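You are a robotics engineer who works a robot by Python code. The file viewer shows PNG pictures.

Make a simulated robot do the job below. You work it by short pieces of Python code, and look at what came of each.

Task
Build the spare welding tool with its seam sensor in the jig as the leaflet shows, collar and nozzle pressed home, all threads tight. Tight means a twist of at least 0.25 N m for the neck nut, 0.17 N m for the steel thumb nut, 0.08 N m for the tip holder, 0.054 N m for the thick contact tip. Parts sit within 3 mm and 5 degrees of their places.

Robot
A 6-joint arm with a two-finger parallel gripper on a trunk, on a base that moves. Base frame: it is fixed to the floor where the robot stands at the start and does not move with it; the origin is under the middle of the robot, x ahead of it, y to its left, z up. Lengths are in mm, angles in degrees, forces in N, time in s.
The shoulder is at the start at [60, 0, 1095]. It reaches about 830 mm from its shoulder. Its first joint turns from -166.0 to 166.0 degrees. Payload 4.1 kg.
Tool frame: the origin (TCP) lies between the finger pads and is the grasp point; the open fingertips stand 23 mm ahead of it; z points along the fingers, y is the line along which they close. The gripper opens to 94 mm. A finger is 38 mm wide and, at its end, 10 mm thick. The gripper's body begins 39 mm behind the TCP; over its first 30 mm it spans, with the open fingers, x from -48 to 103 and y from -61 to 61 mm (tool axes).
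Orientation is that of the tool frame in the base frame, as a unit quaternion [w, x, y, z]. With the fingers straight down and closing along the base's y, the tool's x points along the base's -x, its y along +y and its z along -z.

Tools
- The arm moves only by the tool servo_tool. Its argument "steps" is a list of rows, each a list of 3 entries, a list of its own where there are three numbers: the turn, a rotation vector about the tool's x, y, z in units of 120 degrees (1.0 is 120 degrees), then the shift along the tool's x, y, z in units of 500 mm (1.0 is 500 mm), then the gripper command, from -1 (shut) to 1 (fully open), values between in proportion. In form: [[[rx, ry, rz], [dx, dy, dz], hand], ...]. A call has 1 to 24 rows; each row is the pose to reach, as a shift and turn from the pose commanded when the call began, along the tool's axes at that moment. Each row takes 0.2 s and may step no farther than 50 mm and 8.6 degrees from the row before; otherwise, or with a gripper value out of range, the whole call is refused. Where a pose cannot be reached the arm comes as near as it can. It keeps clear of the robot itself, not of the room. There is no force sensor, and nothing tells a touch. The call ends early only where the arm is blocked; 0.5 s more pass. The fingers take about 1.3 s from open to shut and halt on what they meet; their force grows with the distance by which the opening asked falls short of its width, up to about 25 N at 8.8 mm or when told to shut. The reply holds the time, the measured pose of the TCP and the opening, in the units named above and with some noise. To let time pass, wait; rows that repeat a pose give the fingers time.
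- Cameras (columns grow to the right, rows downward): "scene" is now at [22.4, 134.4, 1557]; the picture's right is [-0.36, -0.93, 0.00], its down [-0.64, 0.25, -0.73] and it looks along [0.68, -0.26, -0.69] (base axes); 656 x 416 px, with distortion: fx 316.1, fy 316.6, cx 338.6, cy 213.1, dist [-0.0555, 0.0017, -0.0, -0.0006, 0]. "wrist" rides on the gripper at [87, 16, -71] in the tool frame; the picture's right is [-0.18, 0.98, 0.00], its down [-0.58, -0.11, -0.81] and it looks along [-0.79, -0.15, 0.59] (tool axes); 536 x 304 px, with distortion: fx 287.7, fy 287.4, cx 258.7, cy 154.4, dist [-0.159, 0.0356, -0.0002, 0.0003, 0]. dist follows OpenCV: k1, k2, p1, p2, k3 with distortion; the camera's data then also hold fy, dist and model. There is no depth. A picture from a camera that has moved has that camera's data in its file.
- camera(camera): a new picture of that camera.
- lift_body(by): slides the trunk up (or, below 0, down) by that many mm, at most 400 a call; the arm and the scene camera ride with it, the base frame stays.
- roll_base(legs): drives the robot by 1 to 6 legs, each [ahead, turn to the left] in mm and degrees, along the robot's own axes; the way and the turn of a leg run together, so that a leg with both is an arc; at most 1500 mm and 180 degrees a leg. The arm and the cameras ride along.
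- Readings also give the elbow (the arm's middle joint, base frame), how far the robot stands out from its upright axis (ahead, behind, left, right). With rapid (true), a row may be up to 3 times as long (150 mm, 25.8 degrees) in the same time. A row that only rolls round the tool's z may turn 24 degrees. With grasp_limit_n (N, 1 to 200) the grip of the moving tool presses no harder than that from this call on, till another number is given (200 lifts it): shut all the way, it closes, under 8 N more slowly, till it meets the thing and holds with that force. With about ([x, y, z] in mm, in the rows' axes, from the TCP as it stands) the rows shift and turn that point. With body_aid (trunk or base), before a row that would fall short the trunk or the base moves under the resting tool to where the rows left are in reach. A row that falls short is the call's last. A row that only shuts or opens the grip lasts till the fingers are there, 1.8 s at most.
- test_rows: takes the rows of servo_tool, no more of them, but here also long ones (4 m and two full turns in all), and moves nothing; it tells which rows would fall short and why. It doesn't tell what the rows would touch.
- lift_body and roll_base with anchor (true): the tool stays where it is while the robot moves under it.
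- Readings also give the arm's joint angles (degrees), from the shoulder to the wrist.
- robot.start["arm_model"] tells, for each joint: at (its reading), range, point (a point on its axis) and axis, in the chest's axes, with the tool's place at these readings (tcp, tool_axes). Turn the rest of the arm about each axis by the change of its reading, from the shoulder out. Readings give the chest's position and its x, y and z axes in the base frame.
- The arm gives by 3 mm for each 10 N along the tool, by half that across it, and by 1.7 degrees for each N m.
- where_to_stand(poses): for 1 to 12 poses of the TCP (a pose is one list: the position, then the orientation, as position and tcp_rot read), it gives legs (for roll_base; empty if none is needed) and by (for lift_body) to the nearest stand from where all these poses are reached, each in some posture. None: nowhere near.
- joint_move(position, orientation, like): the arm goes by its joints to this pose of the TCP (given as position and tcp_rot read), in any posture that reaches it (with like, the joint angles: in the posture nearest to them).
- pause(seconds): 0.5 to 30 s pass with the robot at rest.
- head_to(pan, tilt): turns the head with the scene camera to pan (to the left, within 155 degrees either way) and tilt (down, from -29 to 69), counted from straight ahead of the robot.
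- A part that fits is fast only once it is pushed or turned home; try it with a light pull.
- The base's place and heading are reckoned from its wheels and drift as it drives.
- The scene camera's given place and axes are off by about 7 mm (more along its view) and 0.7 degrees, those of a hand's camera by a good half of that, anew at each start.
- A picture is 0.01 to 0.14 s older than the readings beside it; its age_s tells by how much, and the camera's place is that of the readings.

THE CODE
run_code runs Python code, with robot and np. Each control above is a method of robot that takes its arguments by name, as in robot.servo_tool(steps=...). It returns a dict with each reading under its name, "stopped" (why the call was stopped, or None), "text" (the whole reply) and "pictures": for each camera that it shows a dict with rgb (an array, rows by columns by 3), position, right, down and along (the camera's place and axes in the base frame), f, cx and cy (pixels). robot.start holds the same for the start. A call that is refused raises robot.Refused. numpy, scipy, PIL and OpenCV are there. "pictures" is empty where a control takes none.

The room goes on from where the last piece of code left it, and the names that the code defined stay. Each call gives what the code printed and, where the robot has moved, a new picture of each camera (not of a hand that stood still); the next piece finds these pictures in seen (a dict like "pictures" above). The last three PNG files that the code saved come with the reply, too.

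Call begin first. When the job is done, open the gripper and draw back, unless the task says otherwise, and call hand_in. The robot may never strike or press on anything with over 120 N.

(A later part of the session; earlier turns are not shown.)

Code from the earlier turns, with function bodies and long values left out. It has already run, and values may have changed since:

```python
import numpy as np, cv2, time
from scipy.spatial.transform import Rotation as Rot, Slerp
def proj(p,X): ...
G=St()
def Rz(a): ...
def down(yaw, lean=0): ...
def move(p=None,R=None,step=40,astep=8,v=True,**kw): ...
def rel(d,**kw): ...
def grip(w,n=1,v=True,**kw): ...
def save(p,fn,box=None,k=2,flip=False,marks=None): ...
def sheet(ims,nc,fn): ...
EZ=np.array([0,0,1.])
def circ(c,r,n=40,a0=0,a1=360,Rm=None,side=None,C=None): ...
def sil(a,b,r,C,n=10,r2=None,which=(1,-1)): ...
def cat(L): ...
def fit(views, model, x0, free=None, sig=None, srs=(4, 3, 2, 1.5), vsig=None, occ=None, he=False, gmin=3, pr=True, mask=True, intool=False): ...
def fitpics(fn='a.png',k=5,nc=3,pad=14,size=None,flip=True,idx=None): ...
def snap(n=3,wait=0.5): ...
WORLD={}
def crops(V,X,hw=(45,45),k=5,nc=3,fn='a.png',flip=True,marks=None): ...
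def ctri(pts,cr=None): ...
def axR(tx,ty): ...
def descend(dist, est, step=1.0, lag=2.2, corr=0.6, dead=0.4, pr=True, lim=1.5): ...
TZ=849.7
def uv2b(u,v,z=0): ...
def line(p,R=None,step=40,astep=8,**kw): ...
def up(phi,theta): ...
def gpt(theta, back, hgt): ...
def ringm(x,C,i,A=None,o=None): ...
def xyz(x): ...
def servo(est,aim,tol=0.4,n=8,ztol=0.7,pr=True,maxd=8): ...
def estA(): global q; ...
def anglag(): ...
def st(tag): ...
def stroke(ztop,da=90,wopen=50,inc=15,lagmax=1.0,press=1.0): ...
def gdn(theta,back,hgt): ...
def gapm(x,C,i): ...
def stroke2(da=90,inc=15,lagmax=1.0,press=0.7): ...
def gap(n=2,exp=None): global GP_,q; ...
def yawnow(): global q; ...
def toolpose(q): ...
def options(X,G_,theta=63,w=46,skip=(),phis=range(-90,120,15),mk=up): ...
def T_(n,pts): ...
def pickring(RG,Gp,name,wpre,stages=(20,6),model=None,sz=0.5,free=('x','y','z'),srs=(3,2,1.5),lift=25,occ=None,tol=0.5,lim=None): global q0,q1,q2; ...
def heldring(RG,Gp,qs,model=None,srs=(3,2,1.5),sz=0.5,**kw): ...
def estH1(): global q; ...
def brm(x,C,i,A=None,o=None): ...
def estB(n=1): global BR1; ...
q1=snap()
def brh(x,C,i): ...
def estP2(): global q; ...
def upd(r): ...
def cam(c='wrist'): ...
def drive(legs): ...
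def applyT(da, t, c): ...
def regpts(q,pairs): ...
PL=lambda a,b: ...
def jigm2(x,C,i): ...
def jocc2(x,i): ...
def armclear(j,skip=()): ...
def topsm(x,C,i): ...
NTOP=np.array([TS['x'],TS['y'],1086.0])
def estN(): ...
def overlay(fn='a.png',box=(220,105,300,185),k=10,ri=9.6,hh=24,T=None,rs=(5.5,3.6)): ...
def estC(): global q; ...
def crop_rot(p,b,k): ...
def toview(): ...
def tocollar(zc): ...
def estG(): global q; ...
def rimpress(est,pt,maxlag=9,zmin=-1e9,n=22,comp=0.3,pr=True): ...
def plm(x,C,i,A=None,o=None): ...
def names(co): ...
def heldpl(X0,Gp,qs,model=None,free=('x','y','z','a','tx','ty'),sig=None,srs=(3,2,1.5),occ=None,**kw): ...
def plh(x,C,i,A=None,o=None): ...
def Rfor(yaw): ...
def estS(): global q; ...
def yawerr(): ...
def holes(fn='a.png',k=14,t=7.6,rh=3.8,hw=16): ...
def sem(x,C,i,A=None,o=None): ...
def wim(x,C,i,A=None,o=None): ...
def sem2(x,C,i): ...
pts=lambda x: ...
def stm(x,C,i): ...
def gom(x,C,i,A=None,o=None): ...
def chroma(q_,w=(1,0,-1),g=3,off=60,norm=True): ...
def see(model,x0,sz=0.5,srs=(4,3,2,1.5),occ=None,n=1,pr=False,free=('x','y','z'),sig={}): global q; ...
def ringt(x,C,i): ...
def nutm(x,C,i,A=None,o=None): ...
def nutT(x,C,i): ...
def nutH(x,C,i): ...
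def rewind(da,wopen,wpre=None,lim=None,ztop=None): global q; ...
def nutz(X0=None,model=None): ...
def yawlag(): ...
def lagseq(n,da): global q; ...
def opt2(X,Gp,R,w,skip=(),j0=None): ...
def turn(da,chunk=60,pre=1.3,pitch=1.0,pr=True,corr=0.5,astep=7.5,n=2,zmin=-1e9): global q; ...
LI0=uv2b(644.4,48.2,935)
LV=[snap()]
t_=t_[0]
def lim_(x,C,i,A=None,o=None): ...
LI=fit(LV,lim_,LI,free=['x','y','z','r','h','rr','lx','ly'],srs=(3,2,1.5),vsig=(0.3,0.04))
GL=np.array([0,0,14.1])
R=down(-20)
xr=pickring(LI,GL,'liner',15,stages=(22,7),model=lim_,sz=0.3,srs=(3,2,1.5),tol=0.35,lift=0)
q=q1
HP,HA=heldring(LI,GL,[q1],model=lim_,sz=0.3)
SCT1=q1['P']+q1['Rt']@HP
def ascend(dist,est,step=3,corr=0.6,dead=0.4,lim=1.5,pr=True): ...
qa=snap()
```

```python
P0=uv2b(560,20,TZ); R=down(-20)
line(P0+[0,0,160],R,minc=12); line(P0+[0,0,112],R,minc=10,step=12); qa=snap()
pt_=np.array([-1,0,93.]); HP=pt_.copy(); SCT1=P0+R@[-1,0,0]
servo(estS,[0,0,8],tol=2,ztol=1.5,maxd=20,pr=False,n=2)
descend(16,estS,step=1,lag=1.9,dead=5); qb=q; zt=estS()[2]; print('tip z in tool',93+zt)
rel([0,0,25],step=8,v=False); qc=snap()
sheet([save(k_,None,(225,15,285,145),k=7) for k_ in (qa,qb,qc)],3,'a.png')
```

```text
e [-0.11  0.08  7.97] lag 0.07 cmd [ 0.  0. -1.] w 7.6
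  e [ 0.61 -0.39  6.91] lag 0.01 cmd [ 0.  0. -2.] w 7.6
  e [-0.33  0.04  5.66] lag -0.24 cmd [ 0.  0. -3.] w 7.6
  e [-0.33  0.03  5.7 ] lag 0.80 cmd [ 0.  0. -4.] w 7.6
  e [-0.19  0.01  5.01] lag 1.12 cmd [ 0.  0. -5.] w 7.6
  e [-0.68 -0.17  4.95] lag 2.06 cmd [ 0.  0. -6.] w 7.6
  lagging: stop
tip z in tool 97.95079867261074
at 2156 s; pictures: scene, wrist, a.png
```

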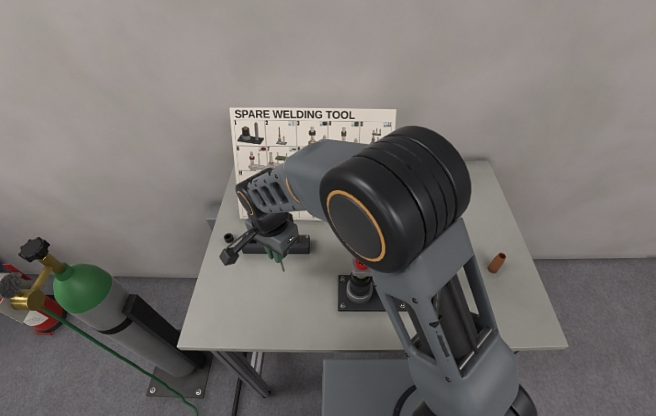

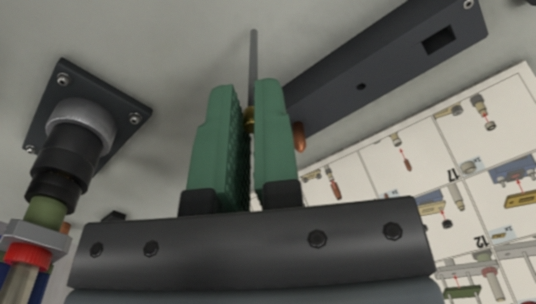

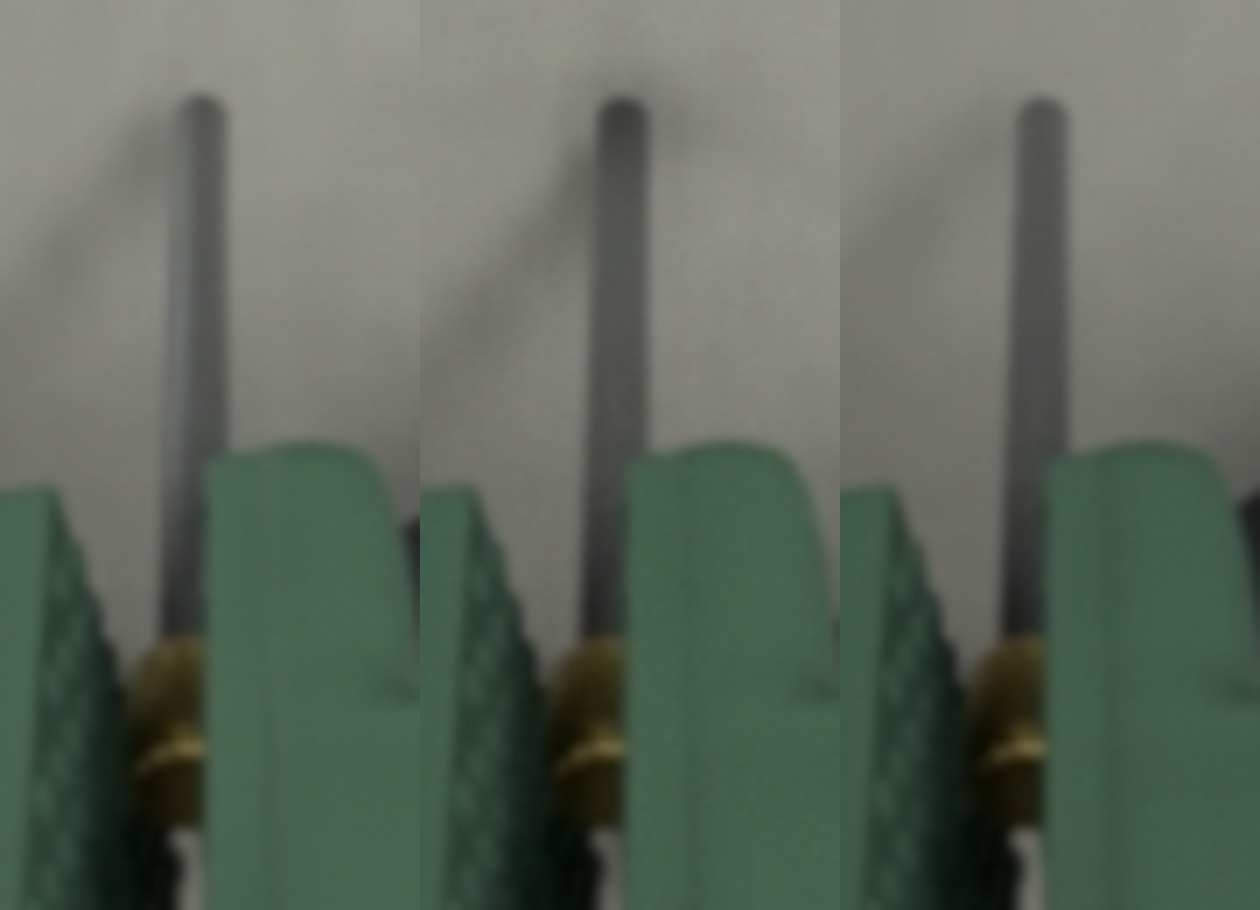

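```python
def lih(x,C,i):
    o=np.array([x['x'],x['y'],x['z']]); t=np.array([x['xt'],x['yt'],x['zt']]); a=(o-t)/np.linalg.norm(o-t); A=np.diag([1.,-1,-1])
    return cat([circ(t+a*.3,x['rr']-.1,12,side=(-70,70),C=C,Rm=A),sil(t+a*2,o-a*16,x['rr'],C,40),circ(o-a*.5,4.24,20,side=(100,260),C=C,Rm=A),circ(o-a*9.3,4.24,12,side=(-70,70),C=C,Rm=A)])
xl=fit([qc],lih,dict(x=0,y=0,z=12.9,xt=0,yt=0,zt=97.9,rr=2.48),free=['x','y','xt','yt'],sig=dict(y=.3),intool=True,srs=(4,3,2,1.5)); fitpics(k=7,fn='b.png')
HP=np.array([xl['xt'],xl['yt'],97.9]); HH=np.array([xl['x'],xl['y'],12.9]); HA=(HH-HP)/np.linalg.norm(HH-HP); print(HP,HH,HA)
def Rlev(R): return Rot.from_rotvec(np.cross(R@HA,EZ)).as_matrix()@R
R=Rlev(down(-30)); line(np.r_[G.cp[:2],1240],minc=10); SCT1=NTOP+[0.0,0.1,0]
line(SCT1+[0,0,50]-R@HP,R,minc=10); line(SCT1+[0,0,22]-R@HP,R,minc=10,step=10); qa=snap(); print(G.j)
sheet([save(qa,None,(220,0,290,70),k=12,marks=proj(qa,np.r_[circ(SCT1,5.5,24)[0],circ(SCT1,3.6,16)[0]])),save(qa,None,(220,0,290,70),k=12)],2,'a.png')
```

```text
x=0.33(0.25) y=0.23(0.12) xt=-1.94(0.13) yt=-0.27(0.09) | n 87 med 0.20
[-1.94 -0.27 97.9 ] [ 0.33  0.23 12.9 ] [ 0.03  0.01 -1.  ]
[-21.8 -11.5   0.  112.    1.5  79.6  65. ]
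at 2161 s; pictures: scene, wrist, b.png, a.png
```

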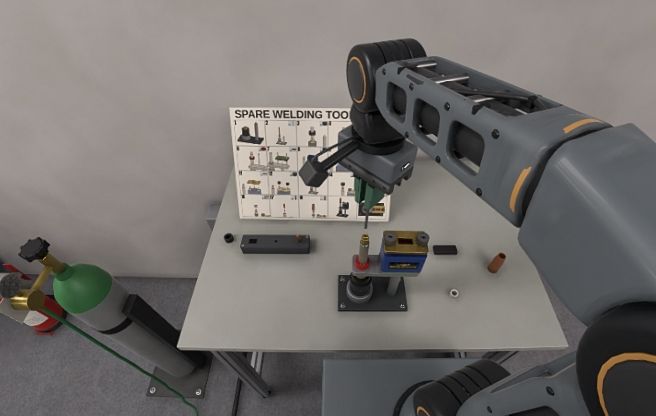

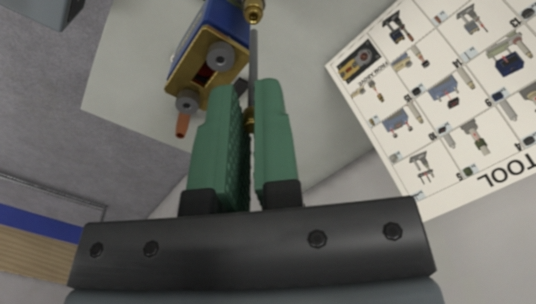

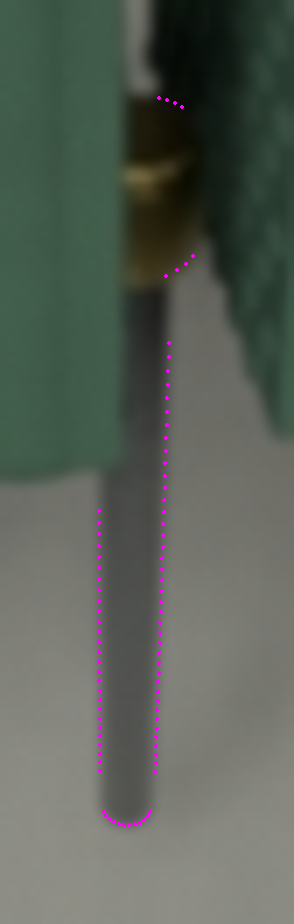

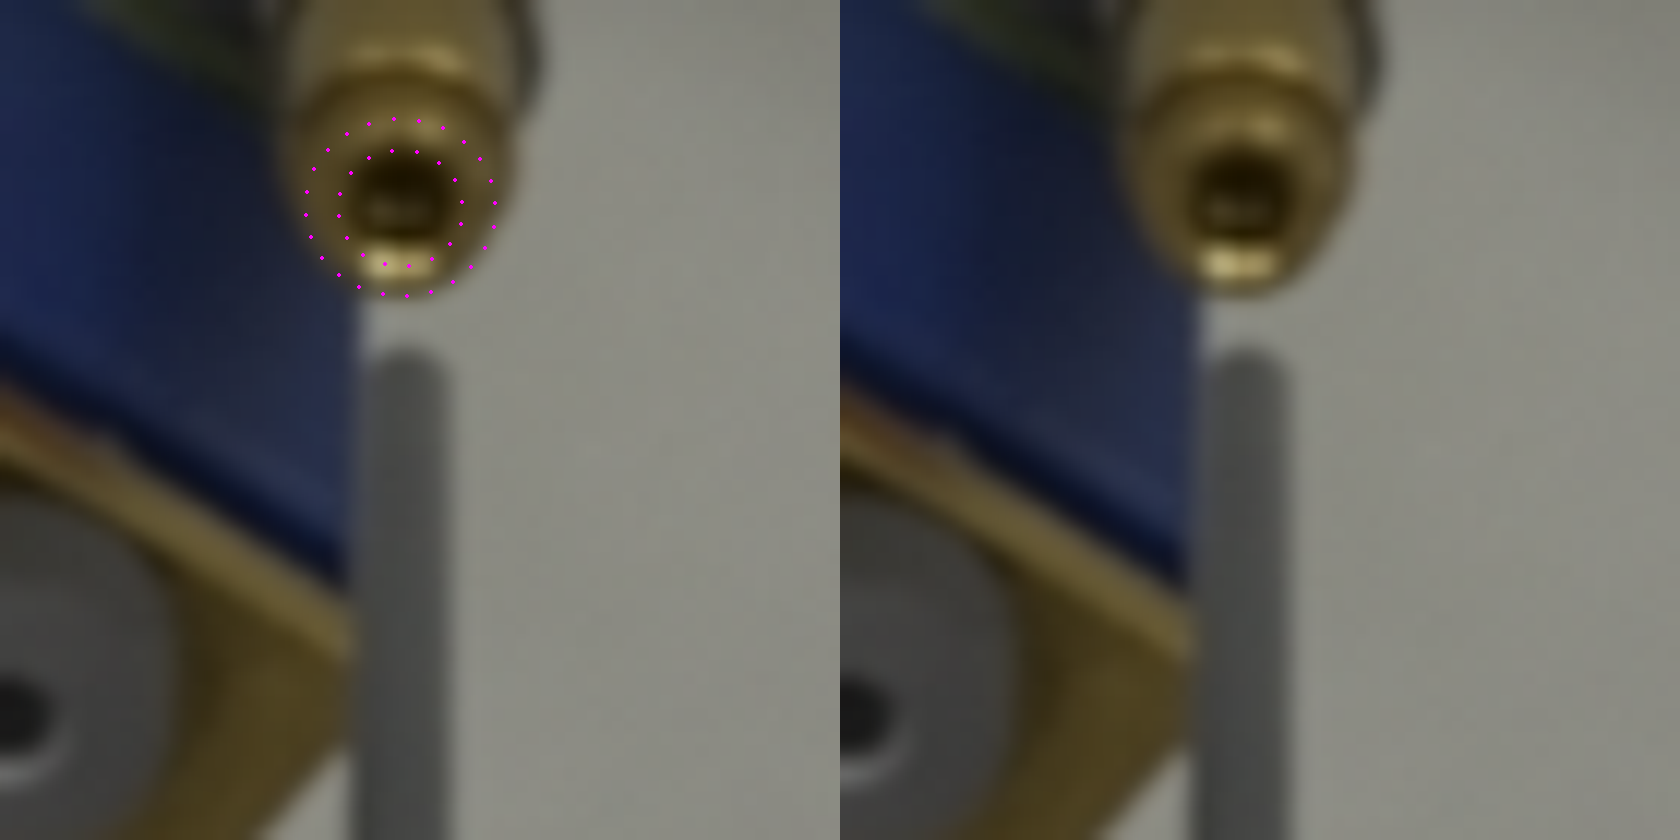

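```python
HP[0]=-1.65; SCT1=NTOP+[0.1,0.1,0]
e=estS(); rel([-e[0],-e[1],8-e[2]],step=6,v=False); servo(estS,[0,0,2.5],tol=0.4,maxd=9,pr=False,n=6); qa=q
ok=descend(10,estS,step=1.25,lag=2.0); qb=q
sheet([save(k_,None,(220,0,290,70),k=12) for k_ in (qa,qb)],2,'a.png')
```

```text
e [0.88 0.31 0.98] lag 0.08 cmd [ 0.    0.   -1.25] w 7.6
  e [-0.88  0.12 -0.23] lag 0.12 cmd [-0.53  0.   -2.5 ] w 7.6
  e [-0.83  0.47 -1.38] lag 0.22 cmd [-0.    0.   -3.75] w 7.6
  e [ 0.55 -0.12 -2.7 ] lag 0.16 cmd [ 0.5  -0.28 -5.  ] w 7.6
  e [ 0.56 -0.19 -4.02] lag 0.08 cmd [ 0.17 -0.28 -6.25] w 7.6
  e [ 0.36 -0.48 -5.96] lag -0.60 cmd [-0.17 -0.28 -7.5 ] w 7.6
  e [ 0.06  0.69 -6.88] lag -0.27 cmd [-0.17  0.   -8.75] w 7.6
  e [ 0.08  0.06 -8.28] lag -0.43 cmd [ -0.17  -0.41 -10.  ] w 7.6
at 2176 s; pictures: scene, wrist, a.png
```

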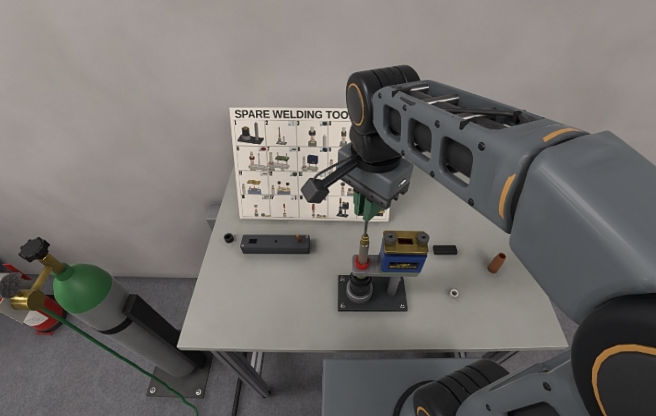

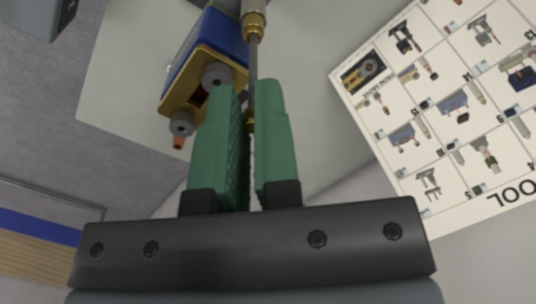

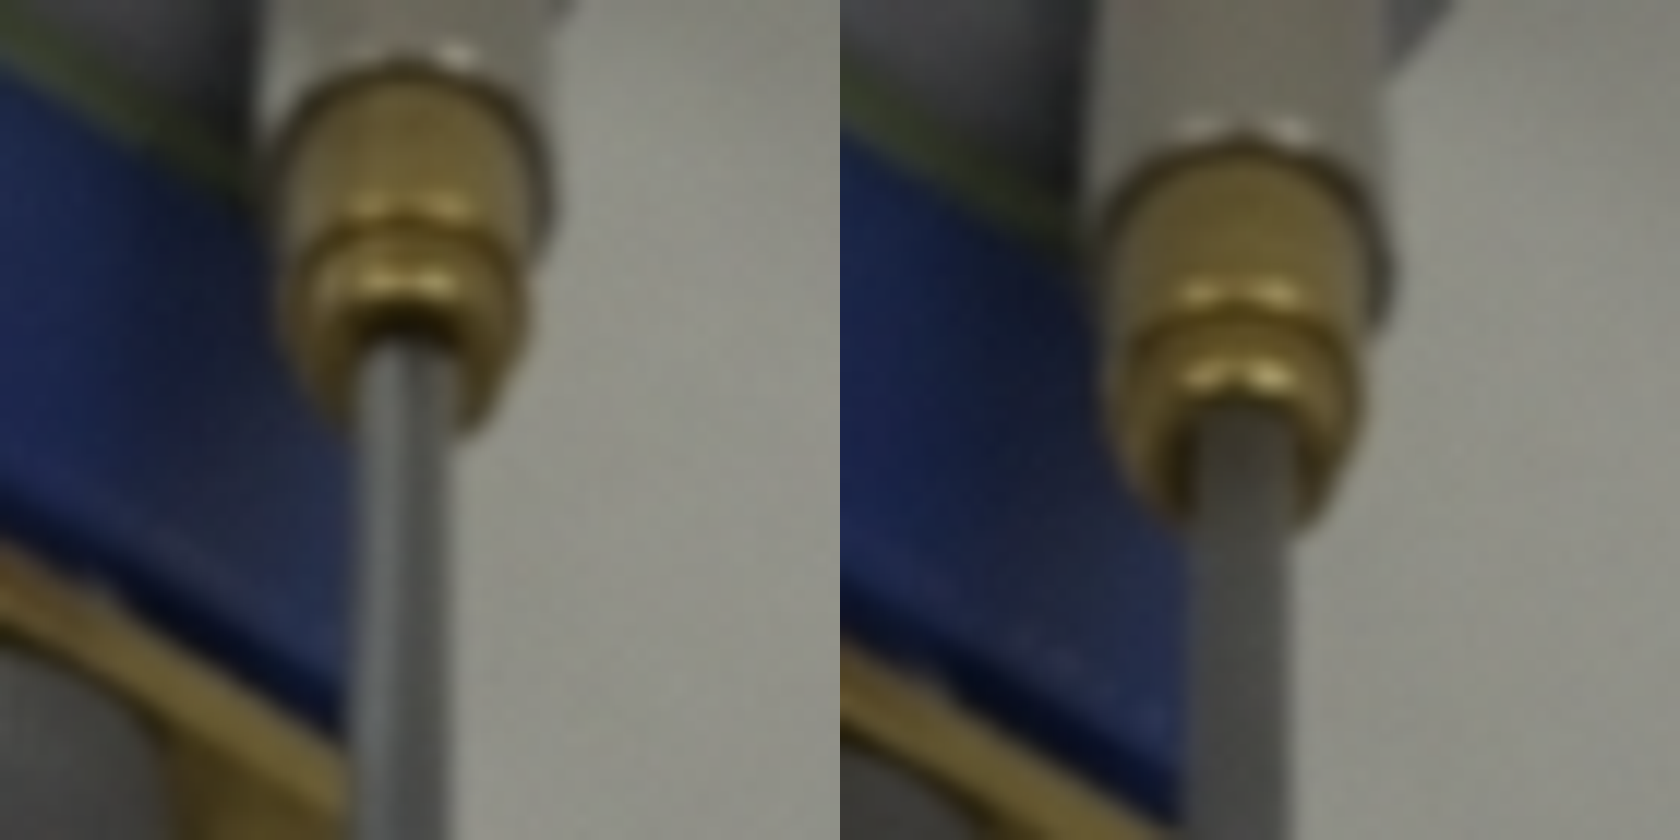

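```python
HP=(HP+HH)/2; HP=HP+HA*(-(97.9-HP[2])/1.0)*0; zoffL=97.9-HP[2]
ok=descend(60,estS,step=4,lag=2.6,lim=2)
print('tip depth',estS()[2]-zoffL)
if ok:
    descend(10,estS,step=1,lag=1.7); d_=estS()[2]-zoffL; print('tip depth',d_); qa=q
    if d_<-73:
        rel([0,0,1.8],v=False); grip(22,v=False); line(G.cp+[0,0,30],minc=-1,step=8); qb=snap()
        sheet([save(k_,None,(210,40,300,150),k=8) for k_ in (qa,qb)],2,'a.png')
```

```text
e [-0.75 -0.01 30.33] lag 0.10 cmd [ 0.  0. -4.] w 7.6
  e [ 0.7   0.45 26.16] lag -0.07 cmd [ 0.45  0.   -8.  ] w 7.6
  e [ 0.4   0.41 22.94] lag 0.70 cmd [  0.03  -0.27 -12.  ] w 7.6
  e [-0.13 -0.95 18.  ] lag -0.23 cmd [ -0.21  -0.52 -16.  ] w 7.6
  e [-0.53  0.2  13.67] lag -0.56 cmd [ -0.21   0.05 -20.  ] w 7.6
  e [-0.45  0.03 10.09] lag -0.14 cmd [  0.11   0.05 -24.  ] w 7.6
  e [ 0.41 -0.34  6.36] lag 0.13 cmd [  0.38   0.05 -28.  ] w 7.6
  e [-0.33 -0.64  1.34] lag -0.90 cmd [  0.13   0.05 -32.  ] w 7.6
  e [ 0.83 -0.17 -2.14] lag -0.37 cmd [  0.13   0.43 -36.  ] w 7.6
  e [ 0.54 -0.19 -6.37] lag -0.60 cmd [ -0.37   0.43 -40.  ] w 7.6
  e [ 0.34  0.2  -9.98] lag -0.21 cmd [ -0.69   0.43 -44.  ] w 7.6
  e [ -0.28   0.41 -14.47] lag -0.70 cmd [ -0.69   0.43 -48.  ] w 7.6
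  e [ -0.35   0.15 -18.6 ] lag -0.83 cmd [ -0.69   0.19 -52.  ] w 7.6
  e [ -0.6    0.11 -22.08] lag -0.32 cmd [ -0.69   0.19 -56.  ] w 7.6
  e [ -0.08   0.1  -26.62] lag -0.86 cmd [ -0.34   0.19 -60.  ] w 7.6
tip depth -69.12285869869129
  e [ -0.08   0.1  -26.62] lag 1.00 cmd [ 0.  0. -1.] w 7.6
  e [ -0.47   0.56 -27.5 ] lag 1.13 cmd [ 0.  0. -2.] w 7.6
  e [ -0.41  -0.54 -27.75] lag 1.87 cmd [ 0.28 -0.34 -3.  ] w 7.6
  lagging: stop
tip depth -70.25349254522189
at 2196 s; pictures: scene, wrist
```

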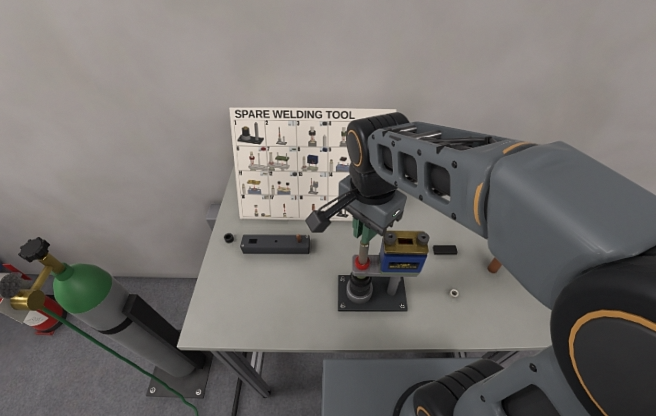

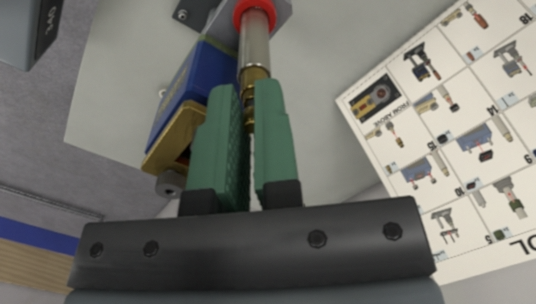

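```python
descend(7,estS,step=1,lag=2.0); d_=estS()[2]-zoffL; print('tip depth',d_); qa=q
if d_<-73.5:
    rel([0,0,1.8],v=False); grip(22,v=False); line(G.cp+[0,0,30],minc=-1,step=8); qb=snap()
    sheet([save(k_,None,(210,40,300,150),k=8) for k_ in (qa,qb)],2,'a.png')
else: sheet([save(qa,None,(210,40,300,150),k=8)],1,'a.png')
```

```text
e [ -0.58   0.33 -29.44] lag -0.68 cmd [ 0.    0.33 -1.  ] w 7.6
  e [ -0.43   0.31 -29.83] lag -0.08 cmd [ 0.35  0.33 -2.  ] w 7.6
  e [ -0.21   0.14 -31.36] lag -0.61 cmd [ 0.6   0.33 -3.  ] w 7.6
  e [  0.15   0.37 -30.95] lag 0.81 cmd [ 0.6   0.33 -4.  ] w 7.6
  e [  0.1   -0.27 -32.18] lag 0.57 cmd [ 0.6   0.33 -5.  ] w 7.6
  e [  0.05  -0.31 -32.57] lag 1.19 cmd [ 0.6   0.33 -6.  ] w 7.6
  e [  0.79  -0.27 -32.55] lag 2.21 cmd [ 0.6   0.33 -7.  ] w 7.6
  lagging: stop
tip depth -75.04660979479559
at 2207 s; pictures: scene, wrist, a.png
```

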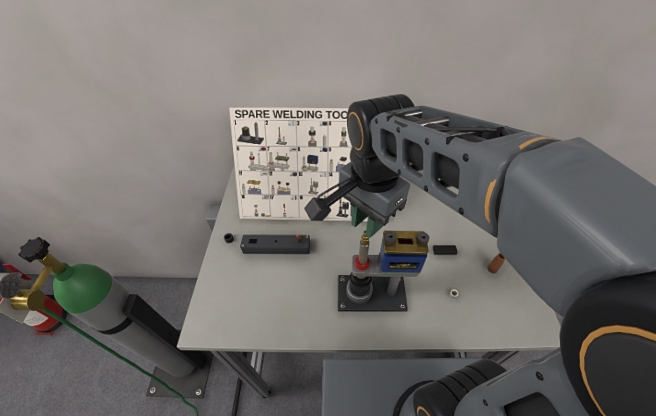

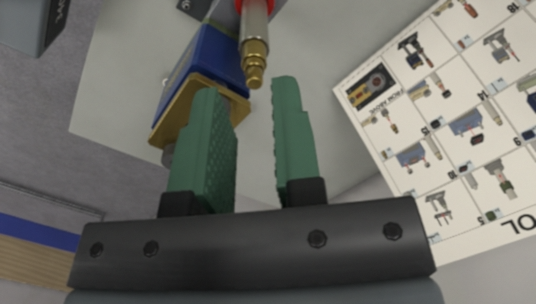

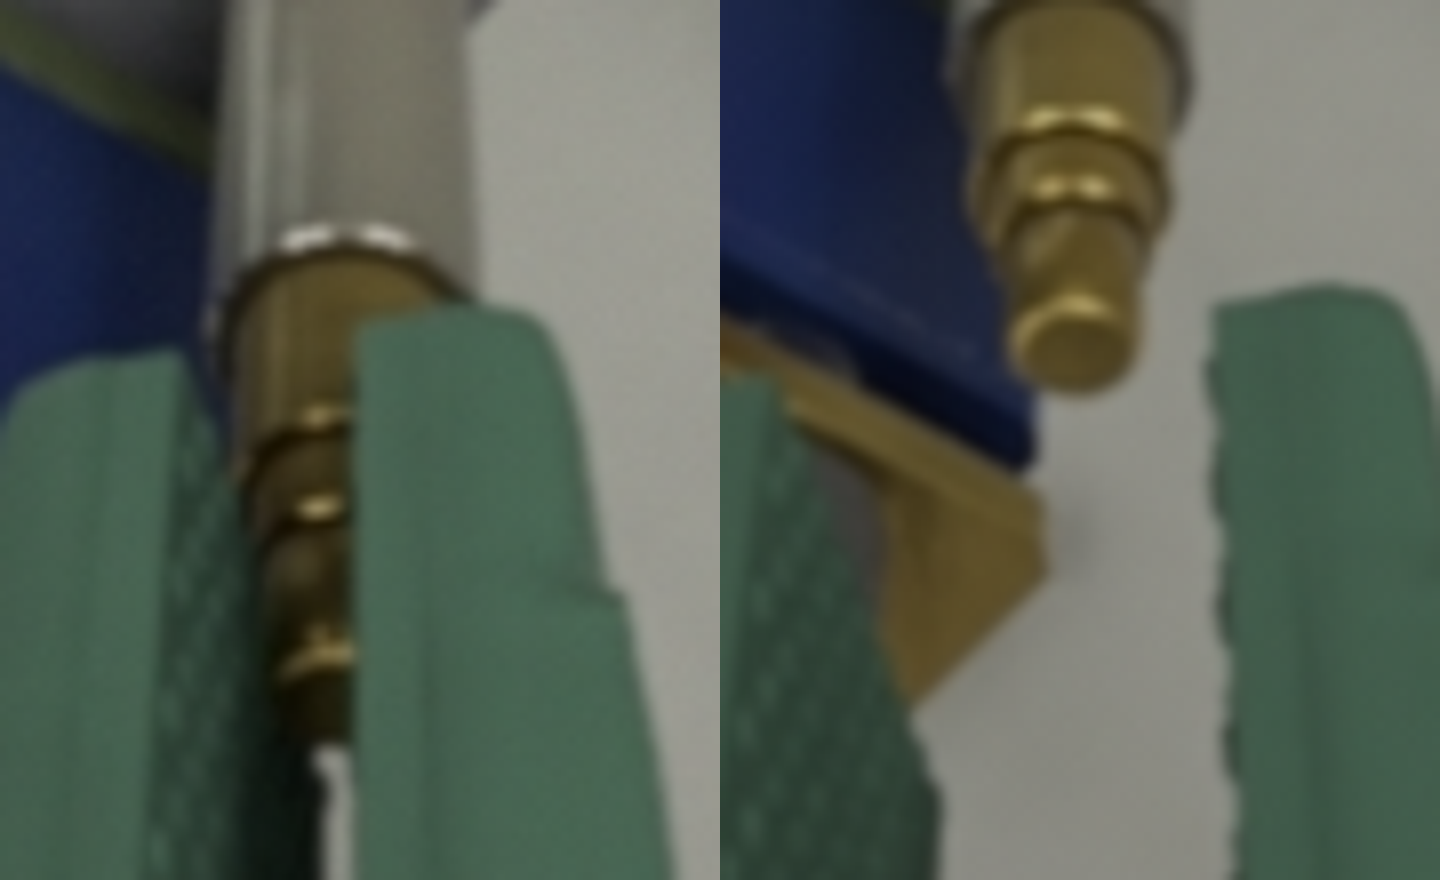

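```python
WORLD['lhead']=('c',NTOP[0],NTOP[1],4.5,1086,1096)
IN0=uv2b(671,182,TZ+15); grip(44,v=False)
line(np.r_[G.cp[:2],1160],minc=5)
for tt,phi in [(0,-120),(0,-180),(35,110),(45,120),(35,-10),(45,-20)]: print(tt,phi,opt2(IN0,gpt(tt,-3 if tt else -19,10.5),up(phi,tt),34,('ins',),j0=[-45,60,50,0,60,{-120:0,-180:60,110:100,120:100,-10:-100,-20:-100}[phi]]))
line(uv2b(600,100,1060),down(59),minc=15); print(G.j)
line(IN0+[0,0,40]+Rz(59)@[-12,0,0],down(59),minc=12); IV=[snap()]; print(G.j)
line(IN0+[0,0,40]+Rz(59)@[-25,0,0],down(59,22),minc=8); IV.append(snap()); print(G.j)
crops(IV,IN0-[0,0,5],hw=(45,45),k=9,nc=2)
```

```text
0 -120 (array([-46.,  77.,  33.,  -0.,  70.,  -0.]), 0.0, True, [(15.2, 'rack'), (31.0, 'wedge')], (48.6, 'lhead/arm'))
0 -180 (array([-46.,  77.,  33.,  -0.,  70.,  60.]), 0.0, True, [(10.4, 'rack'), (47.6, 'leaflet')], (48.6, 'lhead/arm'))
35 110 (array([-39.,  63.,  65.,  47.,  42.,  89.]), 0.0, True, [(12.6, 'rack'), (24.6, 'leaflet')], (56.9, 'lhead/arm'))
45 120 (array([-35.,  66.,  62.,  58.,  52.,  71.]), 0.0, True, [(2.9, 'rack'), (14.2, 'leaflet')], (33.0, 'lhead/arm'))
35 -10 (array([-55.,  70.,  51., -41.,  59., -80.]), 0.0, True, [(10.0, 'rack'), (40.1, 'leaflet')], (97.8, 'lhead/arm'))
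45 -20 (array([-58.,  78.,  38., -48.,  73., -70.]), 0.0, True, [(10.9, 'rack'), (42.8, 'leaflet')], (100.6, 'lhead/arm'))
[-45.6  35.5   0.   76.3   0.1  68.3  -0.1]
Traceback (most recent call last):
  File "code213", line 6, in <module>
    line(IN0+[0,0,40]+Rz(59)@[-12,0,0],down(59),minc=12); IV=[snap()]; print(G.j)
    ~~~~^^^^^^^^^^^^^^^^^^^^^^^^^^^^^^^^^^^^^^^^^^^^^^^^
Unsafe: ((3.0, 'rack', 19), (63.9, 'lhead/arm'), array([-46.24,  68.73,  43.42,   0.  ,  67.85,   0.78]), np.float64(41.4), np.float64(5.9))
at 2211 s; pictures: scene, wrist
```

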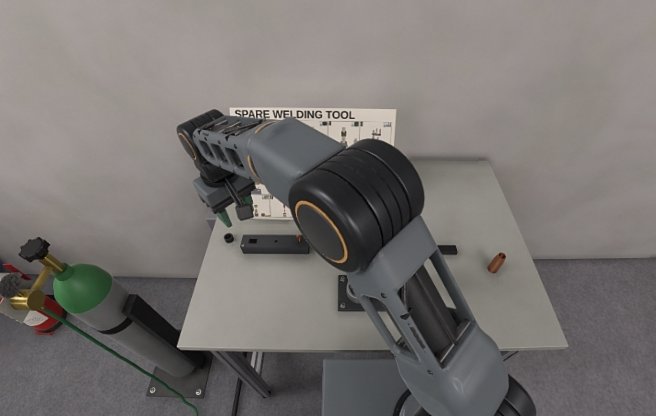

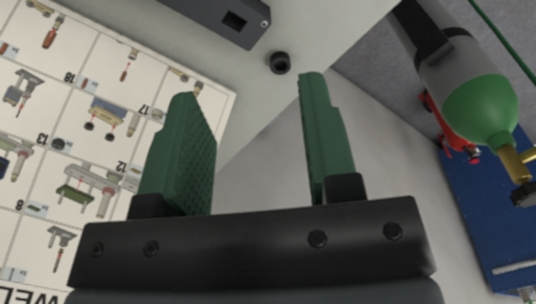

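```python
line(IN0+[0,0,55]+Rz(59)@[-12,0,0],down(59),minc=12); IV=[snap()]; print(G.j)
line(IN0+[0,0,55]+Rz(59)@[-15,0,0],down(59,18),minc=8); IV.append(snap()); print(G.j)
line(IN0+[0,0,70]+Rz(59)@[-12,0,0],down(59),minc=10)
for y_ in (110,150): line(IN0+[0,0,70]+Rz(59)@[-12,0,0],down(y_),minc=10)
R=up(-20,38); line(IN0+[0,0,45]-R@gpt(38,-8,0),R,minc=10); IV.append(snap()); print(G.j)
crops(IV,IN0-[0,0,5],hw=(36,40),k=9,nc=3)
```

```text
[-46.3  68.6   0.   41.5   0.1  70.    0.7]
[-46.3  54.5   0.   69.7  -0.3  37.8   0.9]
[-56.7  70.8   0.   39.8 -40.   73.9 -76.6]
at 2221 s; pictures: scene, wrist, a.png
```

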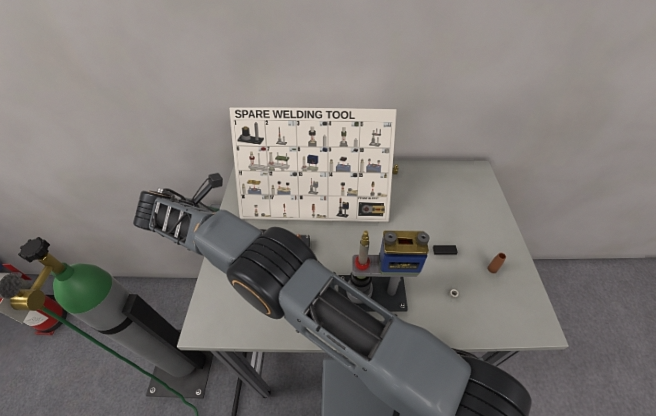

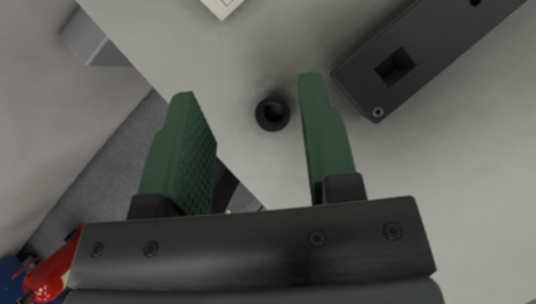

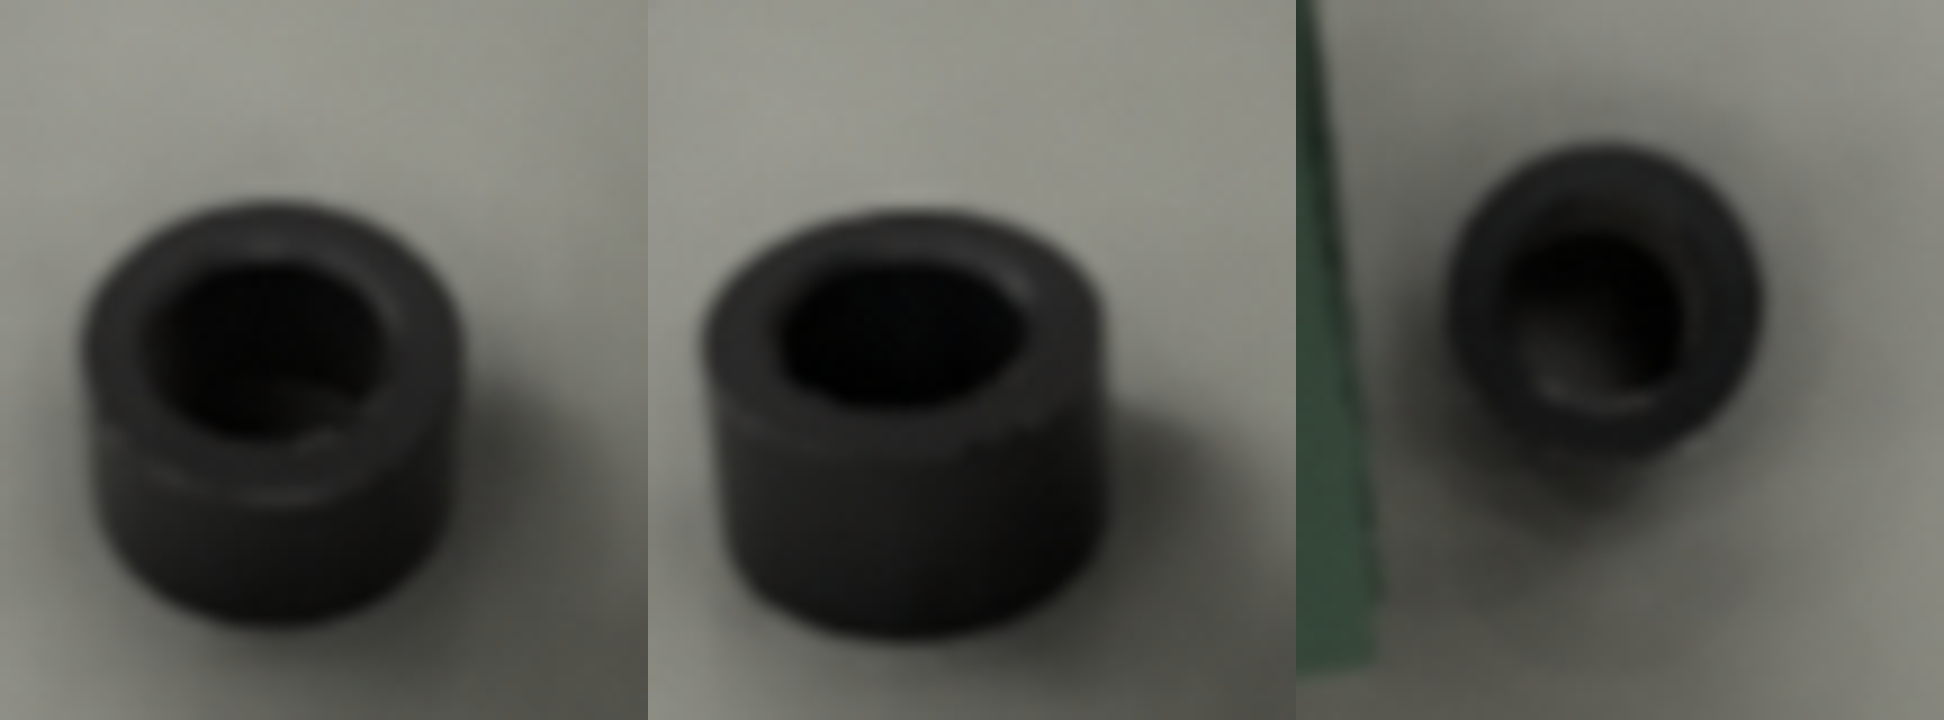

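```python
t_=ctri([(273,352),(903,335),(1606,300)]); print(t_); t_=t_[0]
INS=dict(x=t_[0],y=t_[1],z=t_[2],r=11.5,h=t_[2]-TZ,ri=7.6)
INS=fit(IV,ringm,INS,free=['x','y','z','r','h','ri'],srs=(4,3,2,1.5),vsig=(0.3,0.04)); fitpics(k=9,nc=3)
GI=gpt(38,-2,11.0)
for phi in (-75,-60,-45,-30): print(phi,opt2(np.r_[NTOP[:2],1063.7+INS['h']],GI,up(phi,38),32,(),j0=[-30,10,120,-30,70,-60]))
print(opt2(xyz(INS),GI,up(-20,38),32,('ins',),j0=G.j[[0,1,3,4,5,6]]))
```

```text
(array([606.53, 333.74, 863.04]), [0.35, 0.32, 0.07])
x=606.41(0.23) y=333.68(0.27) z=863.84(0.42) r=11.84(0.06) h=13.31(0.17) ri=7.35(0.10) | n 250 med 0.06
view corr [[-0.16  0.19 -0.01  0.    0.    0.  ]
 [ 0.24 -0.15 -0.08 -0.   -0.   -0.  ]
 [-0.08 -0.04  0.09 -0.    0.   -0.  ]]
-75 (array([-39.,   6., 120., -30.,  81., -41.]), 0.0, True, [(7.4, 'neck'), (9.0, 'neck7')], (122.5, 'lhead/arm'))
-60 (array([-41.,   2., 124., -35.,  75., -49.]), 0.0, True, [(7.0, 'nuta'), (7.4, 'neck')], (122.5, 'lhead/arm'))
-45 (array([-43.,  -3., 130., -41.,  68., -58.]), 0.0, True, [(3.8, 'nuta'), (7.4, 'neck')], (122.5, 'lhead/arm'))
-30 (array([-43.,  -8., 135., -45.,  60., -67.]), 0.0, True, [(1.4, 'nuta'), (7.4, 'neck')], (122.5, 'lhead/arm'))
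(array([-56.,  76.,  40., -41.,  70., -73.]), 0.0, True, [(11.3, 'rack'), (40.7, 'leaflet')], (95.8, 'lhead/arm'))
at 2221 s; pictures: a.png
```

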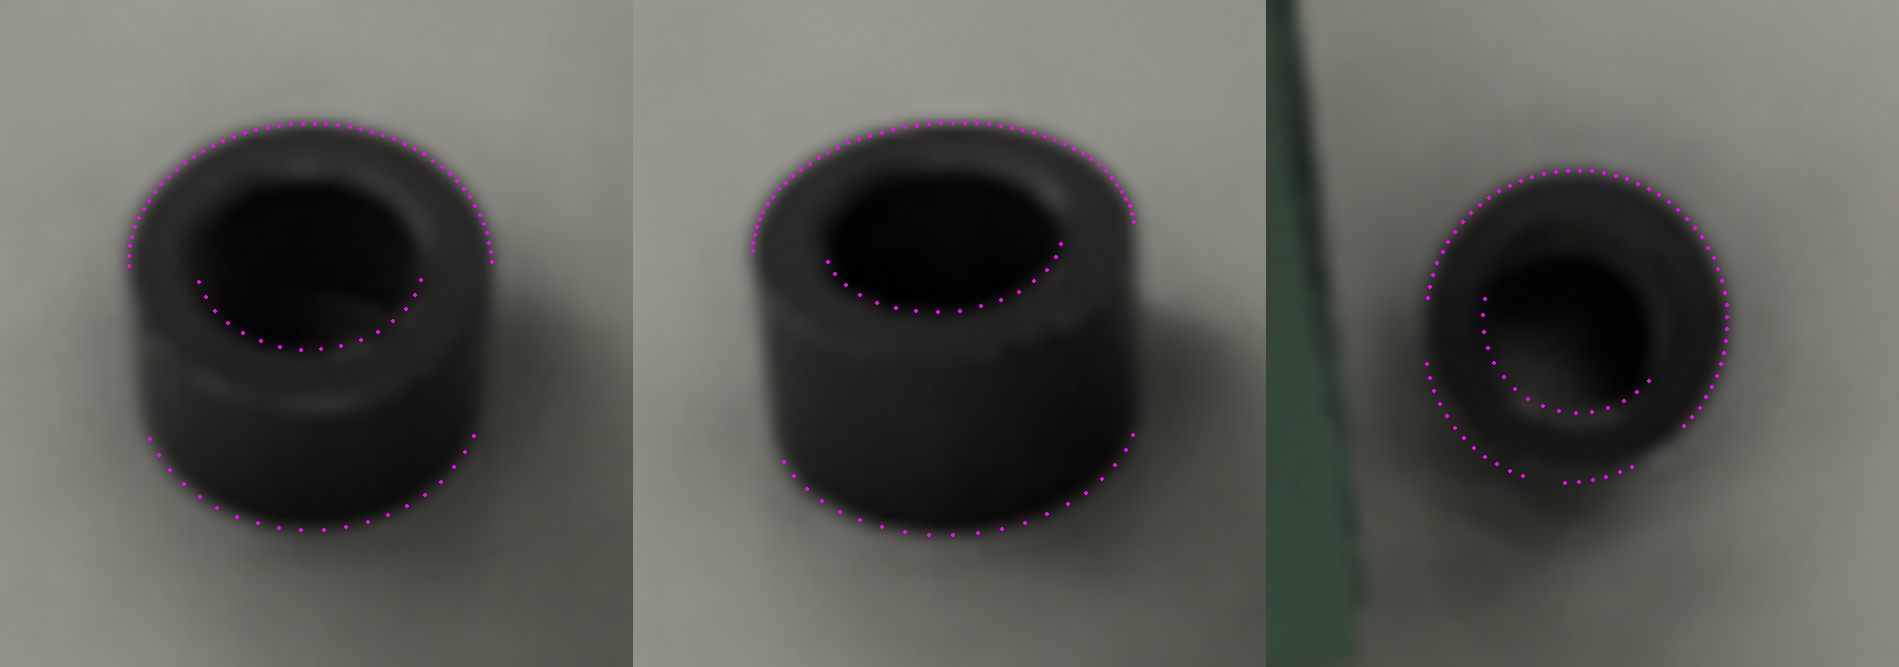

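```python
grip(36,v=False); INS['z']=863.7
xr=pickring(INS,GI,'ins',30,stages=(25,8),sz=0.2,srs=(3,2,1.5),tol=0.5,lift=25)
line(G.cp+[-15,-15,45],minc=5); qa=snap()
HP,HA=heldring(INS,GI,[qa],sz=0.5); print(HP,HA,HP-GI); fitpics(k=8,fn='b.png')
line(uv2b(600,90,1080),Rlev(up(-30,38)),minc=12)
R=Rlev(up(-75,38)); SCT1=NTOP+[-0.2,0.2,0]
line(SCT1+[-10,30,75]-R@HP,R,minc=12); line(SCT1+[0,0,45]-R@HP,R,minc=8)
servo(estS,[0,0,28],tol=0.5,maxd=22,pr=False,n=4); print(estS(),G.j)
def ringov(ri,hh,T,rs,fn='a.png',hw=36,k=11):
    c_=q['P']+q['Rt']@HP; pp=proj(q,c_[None])[0].round().astype(int); b_=(pp[0]-hw,pp[1]-hw,pp[0]+hw,pp[1]+hw)
    sheet([save(q,None,b_,k=k,marks=proj(q,np.concatenate([circ(T+[0,0,dz],r_,20)[0] for r_,dz in rs]+[circ(c_,ri,40)[0],circ(c_-[0,0,hh],ri,40)[0]]))),save(q,None,b_,k=k)],2,fn)
ringov(7.4,14,SCT1,[(4.5,9.5)])
```

```text
at [-0.11  0.38  0.67] [606.5  333.42 863.73]
grip p [604.86 334.51 883.5 ] yaw 160.1 w 22.6 e [-0.62  2.18  0.47] ea [ 0.07 -0.32  0.08] j [-56.4  75.9  39.8 -41.1  69.9 -73.3]
x=0.39(0.07) y=-0.51(0.13) z=-0.21(0.38) | n 51 med 0.20
[-10.36   0.34  15.66] [ 0.62 -0.   -0.79] [0.3  0.34 0.5 ]
[ 0.2   0.23 27.  ] [-39.    3.3   0.  116.  -29.2  86.5 -43.6]
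at 2247 s; pictures: scene, wrist, b.png, a.png
```

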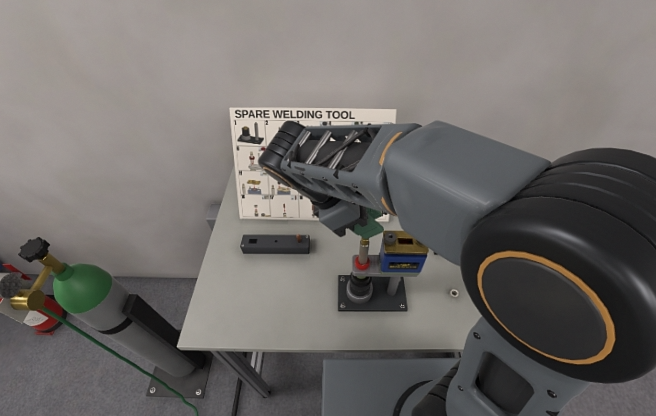

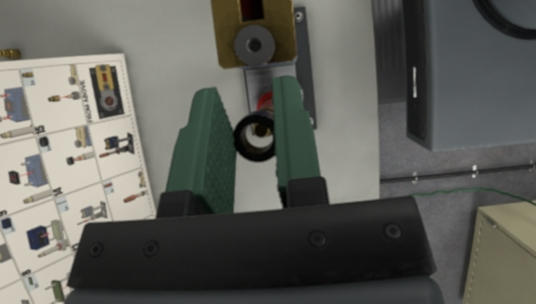

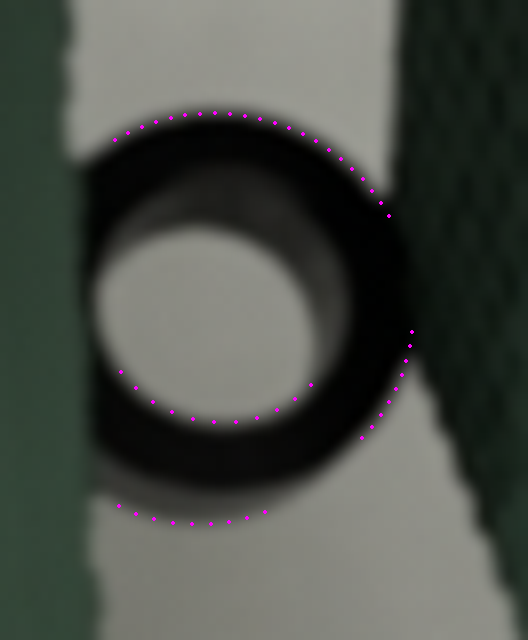

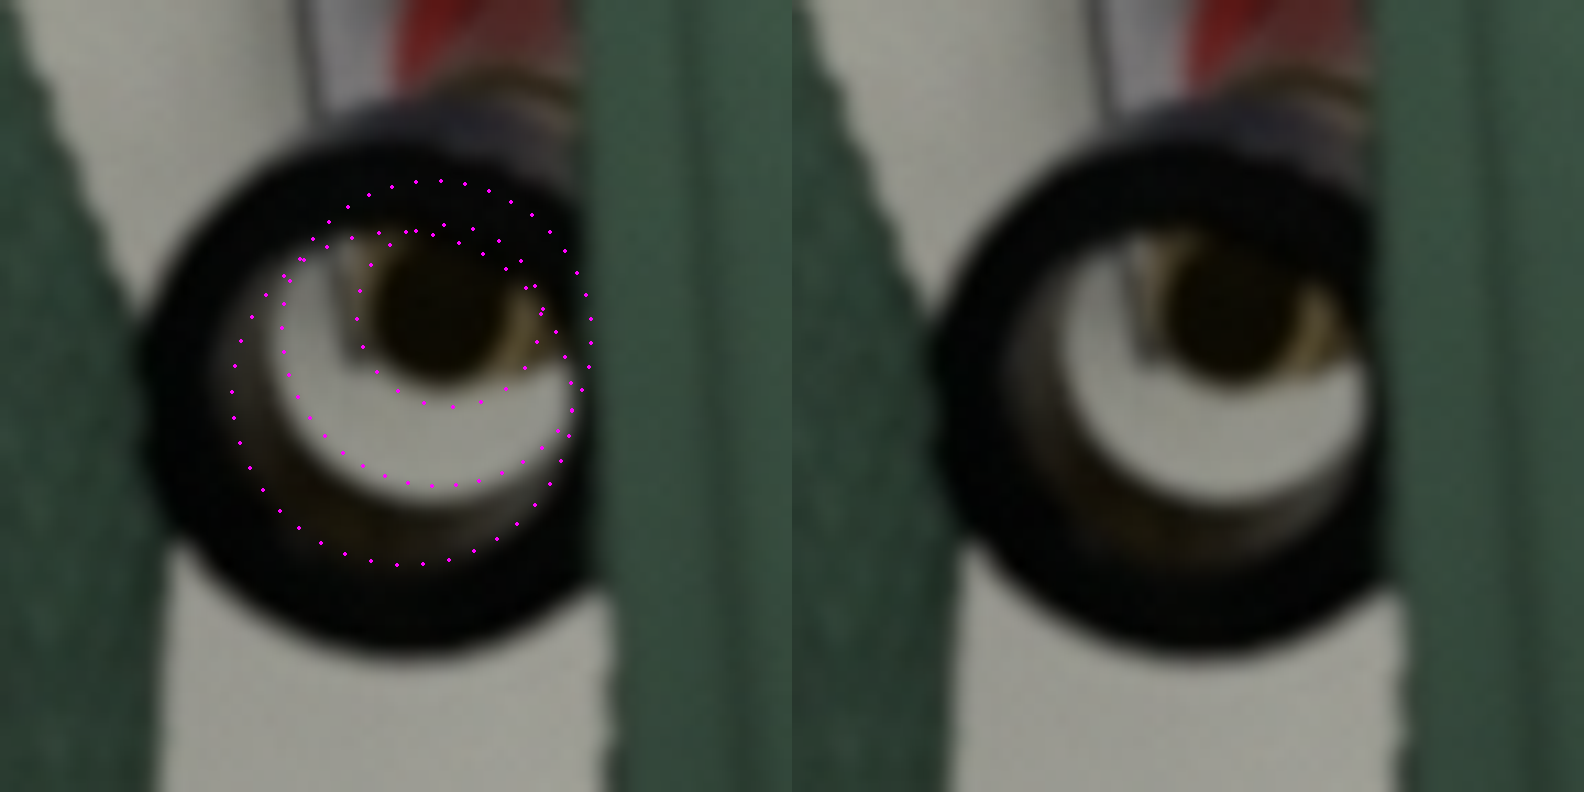

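```python
SCT1=NTOP+[0.0,0.2,0]
ok=descend(16,estS,step=4,lag=2.6); servo(estS,[0,0,9.5],tol=0.4,pr=False,n=4)
if ok: ok=descend(7,estS,step=1.2,lag=2.2)
if ok: ok=descend(7,estS,step=2.3,lag=2.4)
if ok: descend(8,estS,step=1,lag=2.0)
e=estS(); print(e); ringov(7.4,14,SCT1,[(4.5,9.5),(7,-7)])
```

```text
e [ 1.03  0.42 22.54] lag -0.46 cmd [ 0.  0. -4.] w 22.6
  e [ 0.05 -0.29 19.05] lag 0.05 cmd [-0.62 -0.25 -8.  ] w 22.6
  e [ 0.2  -0.4  14.75] lag -0.25 cmd [ -0.62  -0.25 -12.  ] w 22.6
  e [ 0.17 -0.02 12.13] lag 1.13 cmd [ -0.62  -0.25 -16.  ] w 22.6
  e [-0.26  0.13  7.65] lag -0.06 cmd [ 0.    0.   -1.17] w 22.6
  e [-0.34  0.1   7.13] lag 0.58 cmd [ 0.    0.   -2.33] w 22.6
  e [-0.21 -0.25  4.78] lag -0.60 cmd [ 0.   0.  -3.5] w 22.6
  e [0.37 0.2  4.22] lag 0.00 cmd [ 0.    0.   -4.67] w 22.6
  e [0.37 0.2  4.22] lag 1.17 cmd [ 0.    0.   -5.83] w 22.6
  e [ 0.18 -0.14  2.51] lag 0.63 cmd [ 0.  0. -7.] w 22.6
  e [ 0.21 -0.09  1.51] lag 0.76 cmd [ 0.    0.   -1.75] w 22.6
  e [ 0.15 -0.64  0.55] lag 1.55 cmd [ 0.   0.  -3.5] w 22.6
  e [ 0.13 -0.04 -1.94] lag 0.82 cmd [ 0.    0.38 -5.25] w 22.6
  e [ 0.4   0.43 -4.05] lag 0.46 cmd [ 0.    0.38 -7.  ] w 22.6
  e [ 0.08 -0.32 -4.98] lag 0.09 cmd [-0.24 -0.27 -1.  ] w 22.6
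  e [ 0.2  -0.23 -6.39] lag -0.32 cmd [-0.24 -0.27 -2.  ] w 22.6
  e [-0.13 -0.15 -6.66] lag 0.40 cmd [-0.24 -0.27 -3.  ] w 22.6
  e [-0.13 -0.14 -6.66] lag 1.40 cmd [-0.24 -0.27 -4.  ] w 22.6
  e [-0.09 -0.4  -6.82] lag 2.25 cmd [-0.24 -0.27 -5.  ] w 22.6
  lagging: stop
[-0.09 -0.37 -6.82]
at 2270 s; pictures: scene, wrist, a.png
```

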